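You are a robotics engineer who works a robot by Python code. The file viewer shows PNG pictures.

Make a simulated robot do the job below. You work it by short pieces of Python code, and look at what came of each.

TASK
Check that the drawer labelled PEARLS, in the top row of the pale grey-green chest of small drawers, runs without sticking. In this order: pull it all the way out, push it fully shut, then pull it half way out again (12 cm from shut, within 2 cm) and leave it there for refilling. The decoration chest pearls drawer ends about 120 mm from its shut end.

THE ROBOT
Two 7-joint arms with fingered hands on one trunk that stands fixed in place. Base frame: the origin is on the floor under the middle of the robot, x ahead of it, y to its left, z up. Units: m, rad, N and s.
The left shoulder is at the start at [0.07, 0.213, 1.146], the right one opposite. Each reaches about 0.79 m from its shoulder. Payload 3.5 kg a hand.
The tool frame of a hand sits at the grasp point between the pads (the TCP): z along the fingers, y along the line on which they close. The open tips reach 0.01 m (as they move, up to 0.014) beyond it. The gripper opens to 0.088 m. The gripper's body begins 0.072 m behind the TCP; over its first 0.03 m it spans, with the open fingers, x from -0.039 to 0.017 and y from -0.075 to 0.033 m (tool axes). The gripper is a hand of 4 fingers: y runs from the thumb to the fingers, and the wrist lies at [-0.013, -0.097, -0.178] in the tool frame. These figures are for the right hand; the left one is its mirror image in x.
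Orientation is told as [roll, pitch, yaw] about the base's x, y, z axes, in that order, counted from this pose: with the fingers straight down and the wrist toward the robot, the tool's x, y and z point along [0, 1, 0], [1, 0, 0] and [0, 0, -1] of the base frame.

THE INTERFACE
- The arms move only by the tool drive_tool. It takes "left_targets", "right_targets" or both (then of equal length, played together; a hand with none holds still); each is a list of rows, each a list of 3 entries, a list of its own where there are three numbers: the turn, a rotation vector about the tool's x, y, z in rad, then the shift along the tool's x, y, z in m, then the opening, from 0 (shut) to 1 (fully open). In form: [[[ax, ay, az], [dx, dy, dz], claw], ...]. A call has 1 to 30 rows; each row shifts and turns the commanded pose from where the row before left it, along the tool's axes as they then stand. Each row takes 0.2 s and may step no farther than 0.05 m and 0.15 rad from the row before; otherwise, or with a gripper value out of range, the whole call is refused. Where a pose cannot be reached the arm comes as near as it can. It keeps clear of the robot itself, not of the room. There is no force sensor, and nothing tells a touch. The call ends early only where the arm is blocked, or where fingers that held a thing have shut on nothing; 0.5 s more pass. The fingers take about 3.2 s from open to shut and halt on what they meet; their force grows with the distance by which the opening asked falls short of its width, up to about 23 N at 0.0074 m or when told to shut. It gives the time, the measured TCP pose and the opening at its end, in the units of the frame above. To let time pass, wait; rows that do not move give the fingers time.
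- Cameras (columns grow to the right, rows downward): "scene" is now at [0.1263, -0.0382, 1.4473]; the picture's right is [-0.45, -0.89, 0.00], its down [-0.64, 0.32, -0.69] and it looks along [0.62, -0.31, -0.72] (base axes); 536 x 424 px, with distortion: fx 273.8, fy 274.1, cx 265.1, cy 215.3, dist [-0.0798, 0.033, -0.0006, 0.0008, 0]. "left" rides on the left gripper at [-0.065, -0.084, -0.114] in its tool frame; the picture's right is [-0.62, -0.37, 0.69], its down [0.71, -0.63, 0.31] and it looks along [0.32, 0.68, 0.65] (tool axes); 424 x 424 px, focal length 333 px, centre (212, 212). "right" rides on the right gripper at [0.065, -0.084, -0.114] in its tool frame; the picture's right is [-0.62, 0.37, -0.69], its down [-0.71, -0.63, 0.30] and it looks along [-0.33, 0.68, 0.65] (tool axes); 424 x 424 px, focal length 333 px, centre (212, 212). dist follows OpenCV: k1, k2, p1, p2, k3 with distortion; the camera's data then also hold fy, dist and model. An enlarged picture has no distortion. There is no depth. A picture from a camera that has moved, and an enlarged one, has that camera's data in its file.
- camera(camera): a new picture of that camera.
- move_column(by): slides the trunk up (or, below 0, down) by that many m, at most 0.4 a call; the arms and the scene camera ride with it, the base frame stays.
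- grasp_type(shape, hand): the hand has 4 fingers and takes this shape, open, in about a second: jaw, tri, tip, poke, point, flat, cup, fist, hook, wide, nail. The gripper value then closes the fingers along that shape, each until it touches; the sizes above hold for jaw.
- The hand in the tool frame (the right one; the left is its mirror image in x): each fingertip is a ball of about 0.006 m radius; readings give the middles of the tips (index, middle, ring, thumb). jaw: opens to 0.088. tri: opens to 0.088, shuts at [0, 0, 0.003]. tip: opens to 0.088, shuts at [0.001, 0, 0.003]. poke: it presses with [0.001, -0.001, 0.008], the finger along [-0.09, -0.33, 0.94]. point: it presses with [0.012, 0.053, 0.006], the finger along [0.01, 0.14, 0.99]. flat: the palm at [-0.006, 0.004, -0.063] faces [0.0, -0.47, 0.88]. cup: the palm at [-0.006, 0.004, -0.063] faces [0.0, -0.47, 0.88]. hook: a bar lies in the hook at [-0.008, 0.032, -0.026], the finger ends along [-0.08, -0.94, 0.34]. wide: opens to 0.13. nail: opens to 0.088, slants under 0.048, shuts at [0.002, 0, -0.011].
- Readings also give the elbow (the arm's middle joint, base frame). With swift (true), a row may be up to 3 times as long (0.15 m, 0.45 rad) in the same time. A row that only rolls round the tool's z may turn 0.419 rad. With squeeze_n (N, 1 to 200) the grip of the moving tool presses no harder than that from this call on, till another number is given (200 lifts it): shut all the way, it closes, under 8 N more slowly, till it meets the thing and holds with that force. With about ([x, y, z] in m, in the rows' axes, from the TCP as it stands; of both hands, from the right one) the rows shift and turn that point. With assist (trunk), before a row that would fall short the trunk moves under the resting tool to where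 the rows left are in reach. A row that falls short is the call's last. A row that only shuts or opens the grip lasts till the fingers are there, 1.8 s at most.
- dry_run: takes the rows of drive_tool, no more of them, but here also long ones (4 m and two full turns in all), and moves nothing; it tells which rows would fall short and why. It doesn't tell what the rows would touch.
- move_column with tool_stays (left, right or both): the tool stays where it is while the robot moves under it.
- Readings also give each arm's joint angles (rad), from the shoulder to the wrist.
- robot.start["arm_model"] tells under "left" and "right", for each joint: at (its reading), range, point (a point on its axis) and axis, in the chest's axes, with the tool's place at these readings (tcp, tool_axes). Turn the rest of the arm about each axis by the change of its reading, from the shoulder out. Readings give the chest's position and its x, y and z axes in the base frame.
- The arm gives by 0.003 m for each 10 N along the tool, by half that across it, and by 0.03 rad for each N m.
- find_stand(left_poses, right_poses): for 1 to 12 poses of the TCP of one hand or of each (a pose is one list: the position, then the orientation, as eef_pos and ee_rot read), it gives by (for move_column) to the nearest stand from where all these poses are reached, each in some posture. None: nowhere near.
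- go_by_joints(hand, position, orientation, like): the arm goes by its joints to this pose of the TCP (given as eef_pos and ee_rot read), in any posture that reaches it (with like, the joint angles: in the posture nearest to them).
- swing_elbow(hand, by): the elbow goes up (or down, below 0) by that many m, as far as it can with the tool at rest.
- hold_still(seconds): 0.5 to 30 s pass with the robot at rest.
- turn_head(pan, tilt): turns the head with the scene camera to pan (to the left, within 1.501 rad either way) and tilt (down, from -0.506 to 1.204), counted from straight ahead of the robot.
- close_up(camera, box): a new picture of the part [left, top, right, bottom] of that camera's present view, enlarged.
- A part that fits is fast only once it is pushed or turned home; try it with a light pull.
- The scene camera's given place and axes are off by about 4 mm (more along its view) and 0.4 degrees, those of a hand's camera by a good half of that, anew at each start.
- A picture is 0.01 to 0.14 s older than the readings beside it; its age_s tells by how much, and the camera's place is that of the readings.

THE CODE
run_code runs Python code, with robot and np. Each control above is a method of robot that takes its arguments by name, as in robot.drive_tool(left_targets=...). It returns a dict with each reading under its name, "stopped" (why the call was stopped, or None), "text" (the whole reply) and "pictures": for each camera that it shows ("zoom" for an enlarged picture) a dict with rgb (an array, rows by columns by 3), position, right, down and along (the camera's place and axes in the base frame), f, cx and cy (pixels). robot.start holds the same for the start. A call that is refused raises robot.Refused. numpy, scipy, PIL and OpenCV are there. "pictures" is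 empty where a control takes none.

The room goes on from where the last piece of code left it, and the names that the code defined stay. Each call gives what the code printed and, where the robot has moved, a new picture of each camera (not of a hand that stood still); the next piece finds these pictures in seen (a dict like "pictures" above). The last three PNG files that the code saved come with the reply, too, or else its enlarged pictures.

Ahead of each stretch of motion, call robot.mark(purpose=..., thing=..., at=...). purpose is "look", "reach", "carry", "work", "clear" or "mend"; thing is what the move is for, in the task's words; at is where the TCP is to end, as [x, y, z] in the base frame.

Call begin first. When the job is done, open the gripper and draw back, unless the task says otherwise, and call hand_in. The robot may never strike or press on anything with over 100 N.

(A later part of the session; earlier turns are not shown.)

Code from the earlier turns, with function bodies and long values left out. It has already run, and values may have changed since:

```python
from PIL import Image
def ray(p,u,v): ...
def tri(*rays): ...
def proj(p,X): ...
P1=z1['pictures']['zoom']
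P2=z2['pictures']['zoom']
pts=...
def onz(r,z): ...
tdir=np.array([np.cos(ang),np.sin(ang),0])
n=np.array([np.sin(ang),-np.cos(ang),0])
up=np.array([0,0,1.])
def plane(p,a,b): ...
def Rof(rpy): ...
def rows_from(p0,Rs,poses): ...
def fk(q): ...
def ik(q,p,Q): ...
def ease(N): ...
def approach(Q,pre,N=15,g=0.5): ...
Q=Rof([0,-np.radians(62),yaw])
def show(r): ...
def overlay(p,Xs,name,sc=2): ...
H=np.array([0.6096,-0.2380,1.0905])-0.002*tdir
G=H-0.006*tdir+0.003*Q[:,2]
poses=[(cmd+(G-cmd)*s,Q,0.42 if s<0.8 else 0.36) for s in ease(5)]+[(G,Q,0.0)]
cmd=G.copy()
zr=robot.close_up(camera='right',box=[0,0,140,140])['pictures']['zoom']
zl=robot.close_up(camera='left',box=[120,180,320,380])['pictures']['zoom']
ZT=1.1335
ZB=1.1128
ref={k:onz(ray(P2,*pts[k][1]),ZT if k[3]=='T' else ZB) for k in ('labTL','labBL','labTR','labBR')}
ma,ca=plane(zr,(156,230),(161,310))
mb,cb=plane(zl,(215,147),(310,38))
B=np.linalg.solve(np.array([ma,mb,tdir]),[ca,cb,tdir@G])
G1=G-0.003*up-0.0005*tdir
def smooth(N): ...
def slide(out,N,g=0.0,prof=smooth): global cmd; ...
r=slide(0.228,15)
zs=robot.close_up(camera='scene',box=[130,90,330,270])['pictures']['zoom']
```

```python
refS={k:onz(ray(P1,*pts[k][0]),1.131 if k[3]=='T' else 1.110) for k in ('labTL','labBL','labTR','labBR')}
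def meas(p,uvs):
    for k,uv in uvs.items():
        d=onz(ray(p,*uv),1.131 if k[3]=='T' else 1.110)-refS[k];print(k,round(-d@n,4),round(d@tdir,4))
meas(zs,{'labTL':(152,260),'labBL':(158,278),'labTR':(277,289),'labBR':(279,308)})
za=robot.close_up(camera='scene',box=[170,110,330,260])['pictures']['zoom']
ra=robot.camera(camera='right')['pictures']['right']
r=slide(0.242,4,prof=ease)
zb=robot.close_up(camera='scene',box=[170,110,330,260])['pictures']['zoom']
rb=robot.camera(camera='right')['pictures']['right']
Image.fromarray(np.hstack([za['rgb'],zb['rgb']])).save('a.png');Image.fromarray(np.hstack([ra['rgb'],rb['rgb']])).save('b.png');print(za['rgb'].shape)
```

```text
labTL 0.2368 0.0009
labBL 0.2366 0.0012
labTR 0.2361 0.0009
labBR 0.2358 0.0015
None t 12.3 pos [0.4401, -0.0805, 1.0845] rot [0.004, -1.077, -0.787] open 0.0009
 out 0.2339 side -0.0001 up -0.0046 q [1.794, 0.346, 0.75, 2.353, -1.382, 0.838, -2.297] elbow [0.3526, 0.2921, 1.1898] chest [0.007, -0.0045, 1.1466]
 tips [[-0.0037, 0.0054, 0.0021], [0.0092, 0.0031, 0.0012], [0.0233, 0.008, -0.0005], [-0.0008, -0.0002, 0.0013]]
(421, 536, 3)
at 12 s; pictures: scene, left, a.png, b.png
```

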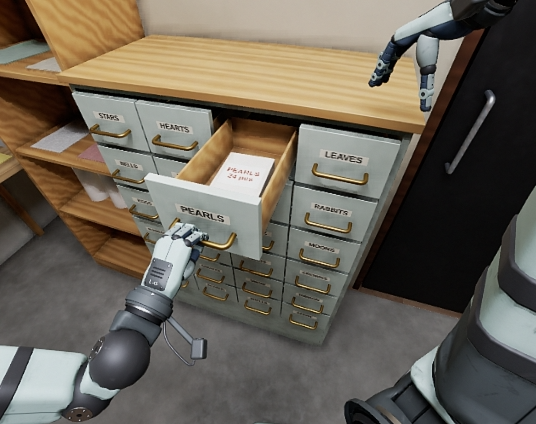

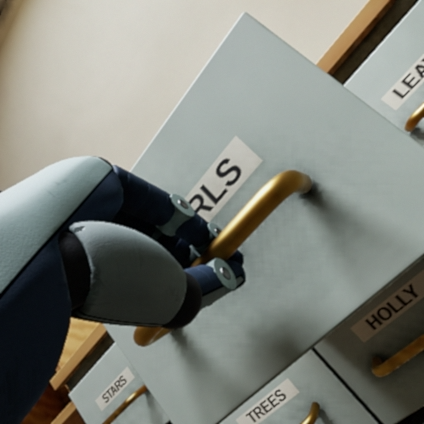

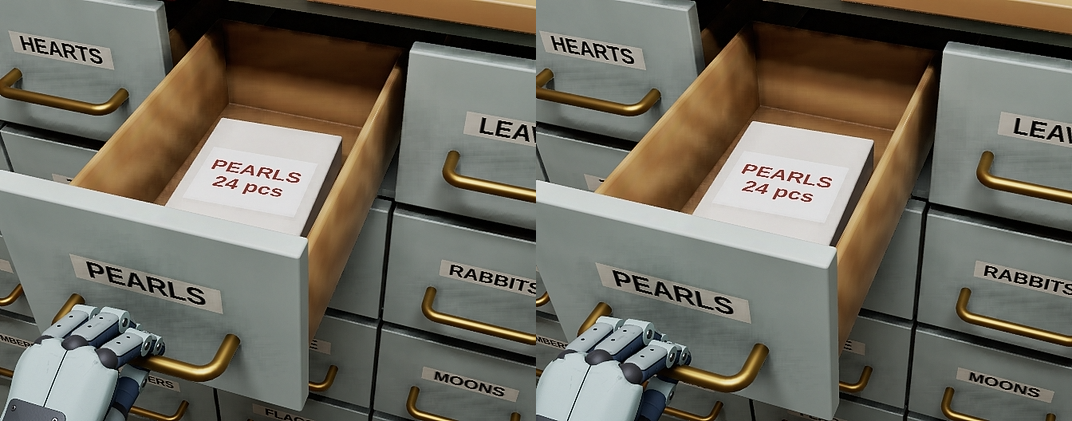

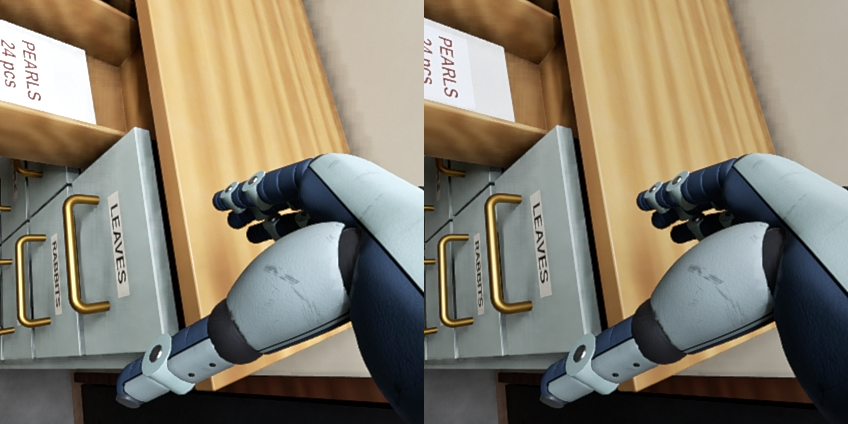

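```python
robot.mark(purpose='work',thing='PEARLS drawer, push it fully shut',at=(G1+0.010*n).tolist())
def soft(N):
    s=np.linspace(0,1,N+1)[1:];return 0.1*s+0.9*(3*s**2-2*s**3)
r=slide(-0.010,18,prof=soft)
zr=robot.close_up(camera='right',box=[10,0,170,160])['pictures']['zoom']
zs=robot.close_up(camera='scene',box=[200,105,310,192])['pictures']['zoom']
```

```text
None t 16.4 pos [0.6118, -0.2516, 1.0837] rot [0.001, -1.084, -0.782] open 0.0001
 out -0.0085 side -0.0001 up -0.0054 q [1.702, -0.113, 1.066, 1.208, -0.443, 0.593, -1.319] elbow [0.3608, 0.155, 1.1689] chest [0.0045, -0.0017, 1.1427]
 tips [[-0.0078, 0.0038, 0.0019], [0.0089, 0.0006, 0.0005], [0.022, 0.0062, -0.0003], [-0.0005, 0.0018, 0.0001]]
at 16 s; pictures: scene, left, 042_zoom.png, 043_zoom.png
```

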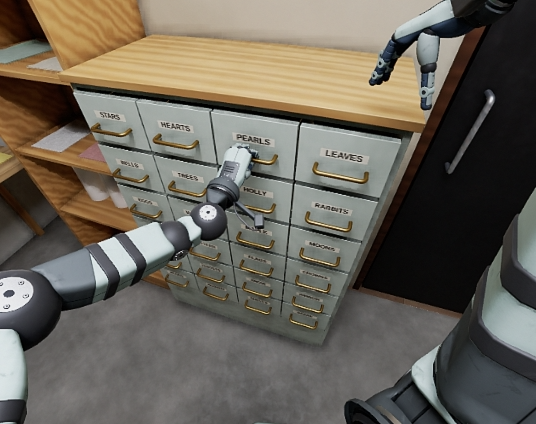

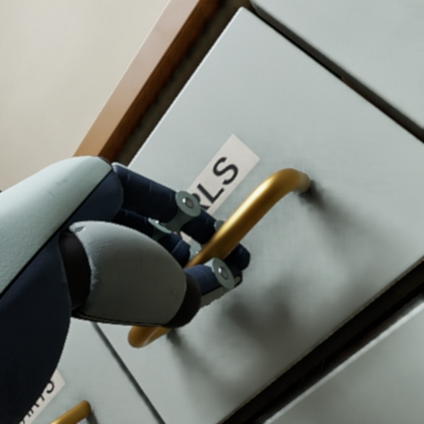

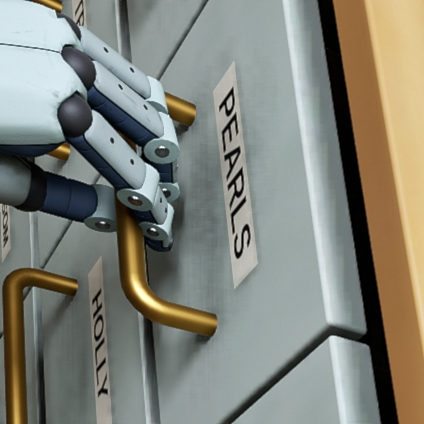

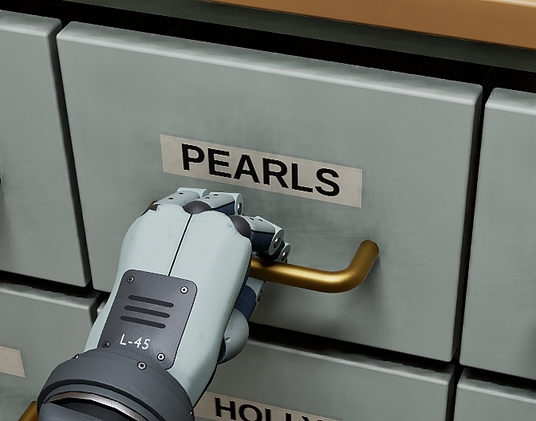

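```python
for k,uv in {'labTL':(234,61),'labBL':(212,94),'labTR':(257.5,261),'labBR':(234.5,289.5)}.items():
    d=onz(ray(zr,*uv),ZT if k[3]=='T' else ZB)-ref[k];print(k,round(-d@n,4),round(d@tdir,4))
robot.mark(purpose='work',thing='PEARLS drawer, pull it half way out',at=(G1-0.113*n).tolist())
r=slide(0.113,10,prof=soft)
zs=robot.close_up(camera='scene',box=[170,110,330,240])['pictures']['zoom']
zr=robot.close_up(camera='right',box=[0,0,170,170])['pictures']['zoom']
zl=robot.close_up(camera='left',box=[120,160,320,360])['pictures']['zoom']
```

```text
labTL -0.0008 0.002
labBL -0.0007 0.002
labTR -0.0009 0.0019
labBR -0.0009 0.0016
None t 18.8 pos [0.5261, -0.1663, 1.083] rot [0.001, -1.084, -0.78] open 0.0
 out 0.1124 side -0.0002 up -0.0061 q [1.824, 0.162, 0.927, 1.84, -0.784, 0.848, -1.62] elbow [0.3624, 0.2396, 1.2003] chest [0.0047, -0.0019, 1.1449]
 tips [[-0.0078, 0.0038, 0.0019], [0.0089, 0.0006, 0.0005], [0.022, 0.0062, -0.0003], [0.0001, 0.0025, 0.0003]]
at 19 s; pictures: scene, left, 046_zoom.png, 047_zoom.png, 048_zoom.png
```

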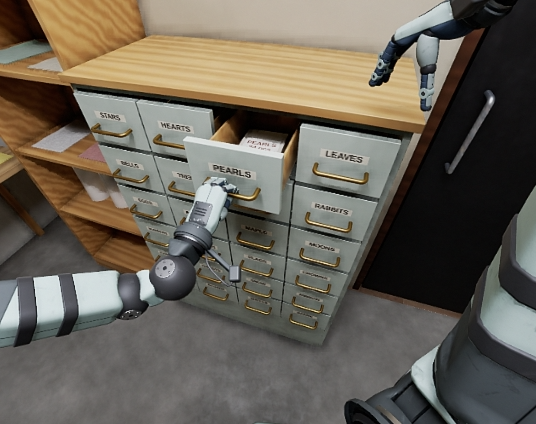

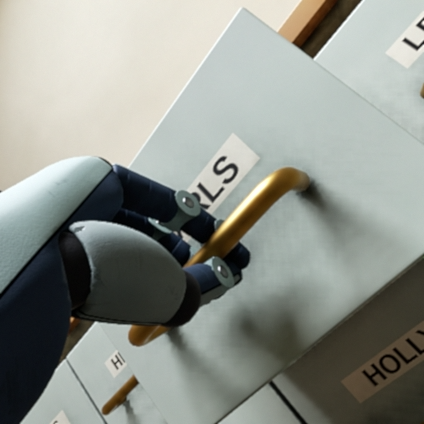

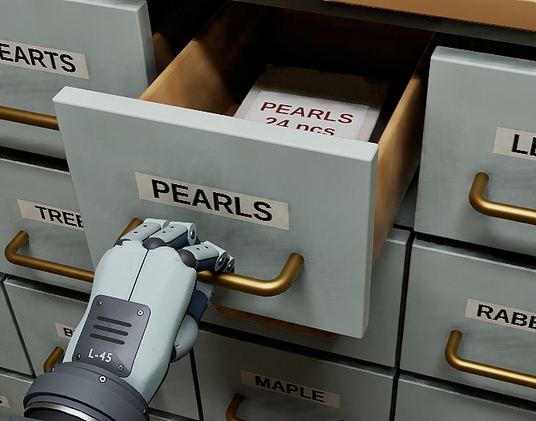

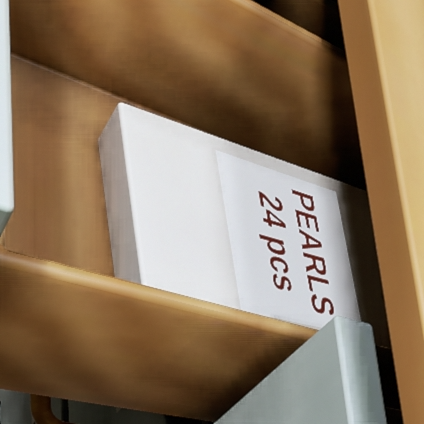

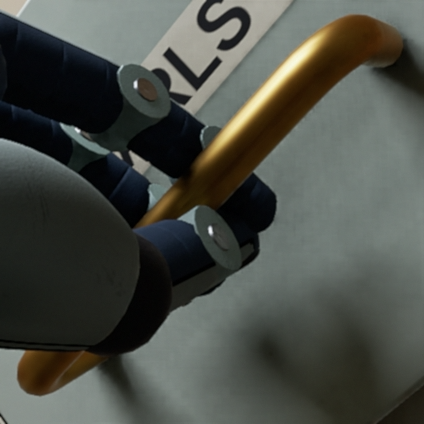

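```python
meas(zs,{'labTL':(135,171),'labBL':(140,199),'labTR':(289,203),'labBR':(289,231)})
END=G1-0.22*n+0.015*up
robot.mark(purpose='clear',thing='handle of the PEARLS drawer',at=END.tolist())
T=cmd-0.008*n+0.005*up
poses=[(cmd+(T-cmd)*(i/8),Q,0.06*i) for i in range(1,9)]
r=robot.drive_tool(left_targets=rows_from(cmd,Q,poses));cmd=T.copy();show(r)
if r['left_opening']>0.035 and min(t[1] for t in r['left_fingertips'][:3])>0.022 and r['left_fingertips'][3][1]<-0.02:
    poses=[(cmd+(END-cmd)*s,Q,min(1,0.48+0.065*i)) for i,s in enumerate(smooth(9))]
    r=robot.drive_tool(left_targets=rows_from(cmd,Q,poses));cmd=END.copy();show(r)
zs=robot.close_up(camera='scene',box=[170,110,330,240])['pictures']['zoom']
zl=robot.close_up(camera='left',box=[160,110,380,330])['pictures']['zoom']
zw=robot.close_up(camera='scene',box=[50,20,450,360])['pictures']['zoom']
```

```text
labTL 0.1203 0.0013
labBL 0.1224 -0.0001
labTR 0.1215 0.0002
labBR 0.1224 0.0005
None t 20.8 pos [0.5187, -0.1607, 1.0917] rot [0.003, -1.084, -0.786] open 0.036
 out 0.1216 side -0.0014 up 0.0026 q [1.848, 0.185, 0.93, 1.883, -0.775, 0.859, -1.62] elbow [0.3582, 0.2439, 1.2079] chest [0.0028, -0.0025, 1.1446]
 tips [[-0.0057, 0.0264, 0.0033], [0.0097, 0.0249, 0.003], [0.0231, 0.0282, 0.0003], [0.0002, -0.0248, 0.0016]]
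None t 23.1 pos [0.4487, -0.0881, 1.1035] rot [0.002, -1.081, -0.785] open 0.0788
 out 0.2224 side 0.0006 up 0.0144 q [1.847, 0.368, 0.834, 2.297, -1.173, 0.888, -2.103] elbow [0.347, 0.3001, 1.2026] chest [0.0039, -0.0015, 1.1463]
 tips [[-0.0049, 0.0473, 0.0032], [0.0092, 0.0472, 0.004], [0.0228, 0.0472, 0.0004], [-0.0003, -0.048, 0.0026]]
at 23 s; pictures: scene, left, 052_zoom.png, 053_zoom.png, 054_zoom.png
```

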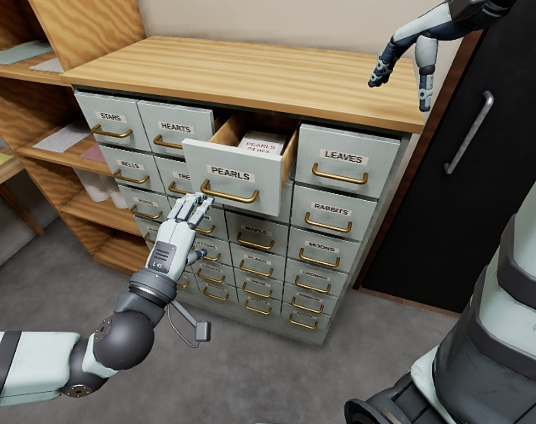

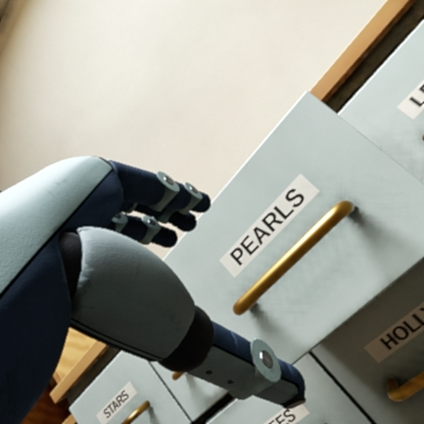

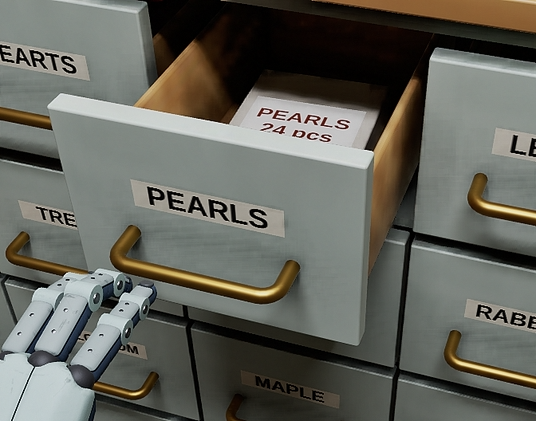

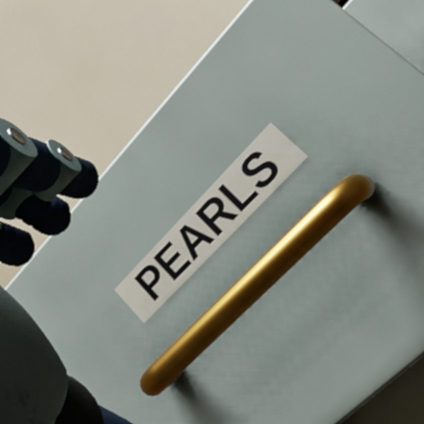

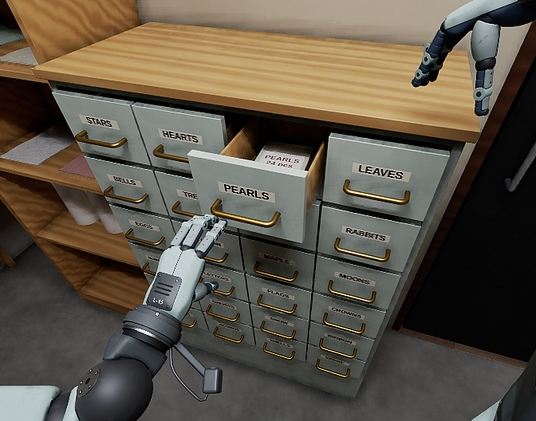

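```python
fs={'labTL':(130,179),'labBL':(135,206),'labTR':(284,210),'labBR':(284,238)}
meas(zs,fs)
old={'labTR':[0.5919,-0.2958,1.1328],'labBR':[0.5913,-0.2954,1.1127],'labBL':[0.6627,-0.2256,1.1128]}
for k,uv in {'labTR':(271,122),'labBR':(308,155),'labBL':(144,323)}.items():
    X,e=tri(ray(zs,*fs[k]),ray(zl,*uv));print(k,X,e,round(-(X-np.array(old[k]))@n,4))
z=robot.close_up(camera='scene',box=[170,110,330,240])
```

```text
labTL 0.1281 0.0011
labBL 0.1294 0.0003
labTR 0.1282 0.0007
labBR 0.1292 0.0011
labTR [ 0.5002 -0.2043  1.1345] [0.0004, 0.0004] 0.1295
labBR [ 0.4989 -0.2032  1.1149] [0.0006, 0.0006] 0.1306
labBL [ 0.5695 -0.1336  1.1146] [0.0004, 0.0004] 0.1309
at 23 s; pictures: 056_zoom.png
```

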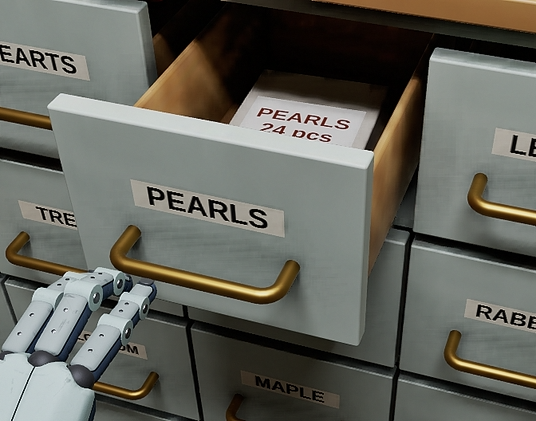

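Request:
hand_in()

```text
Handed in.
```

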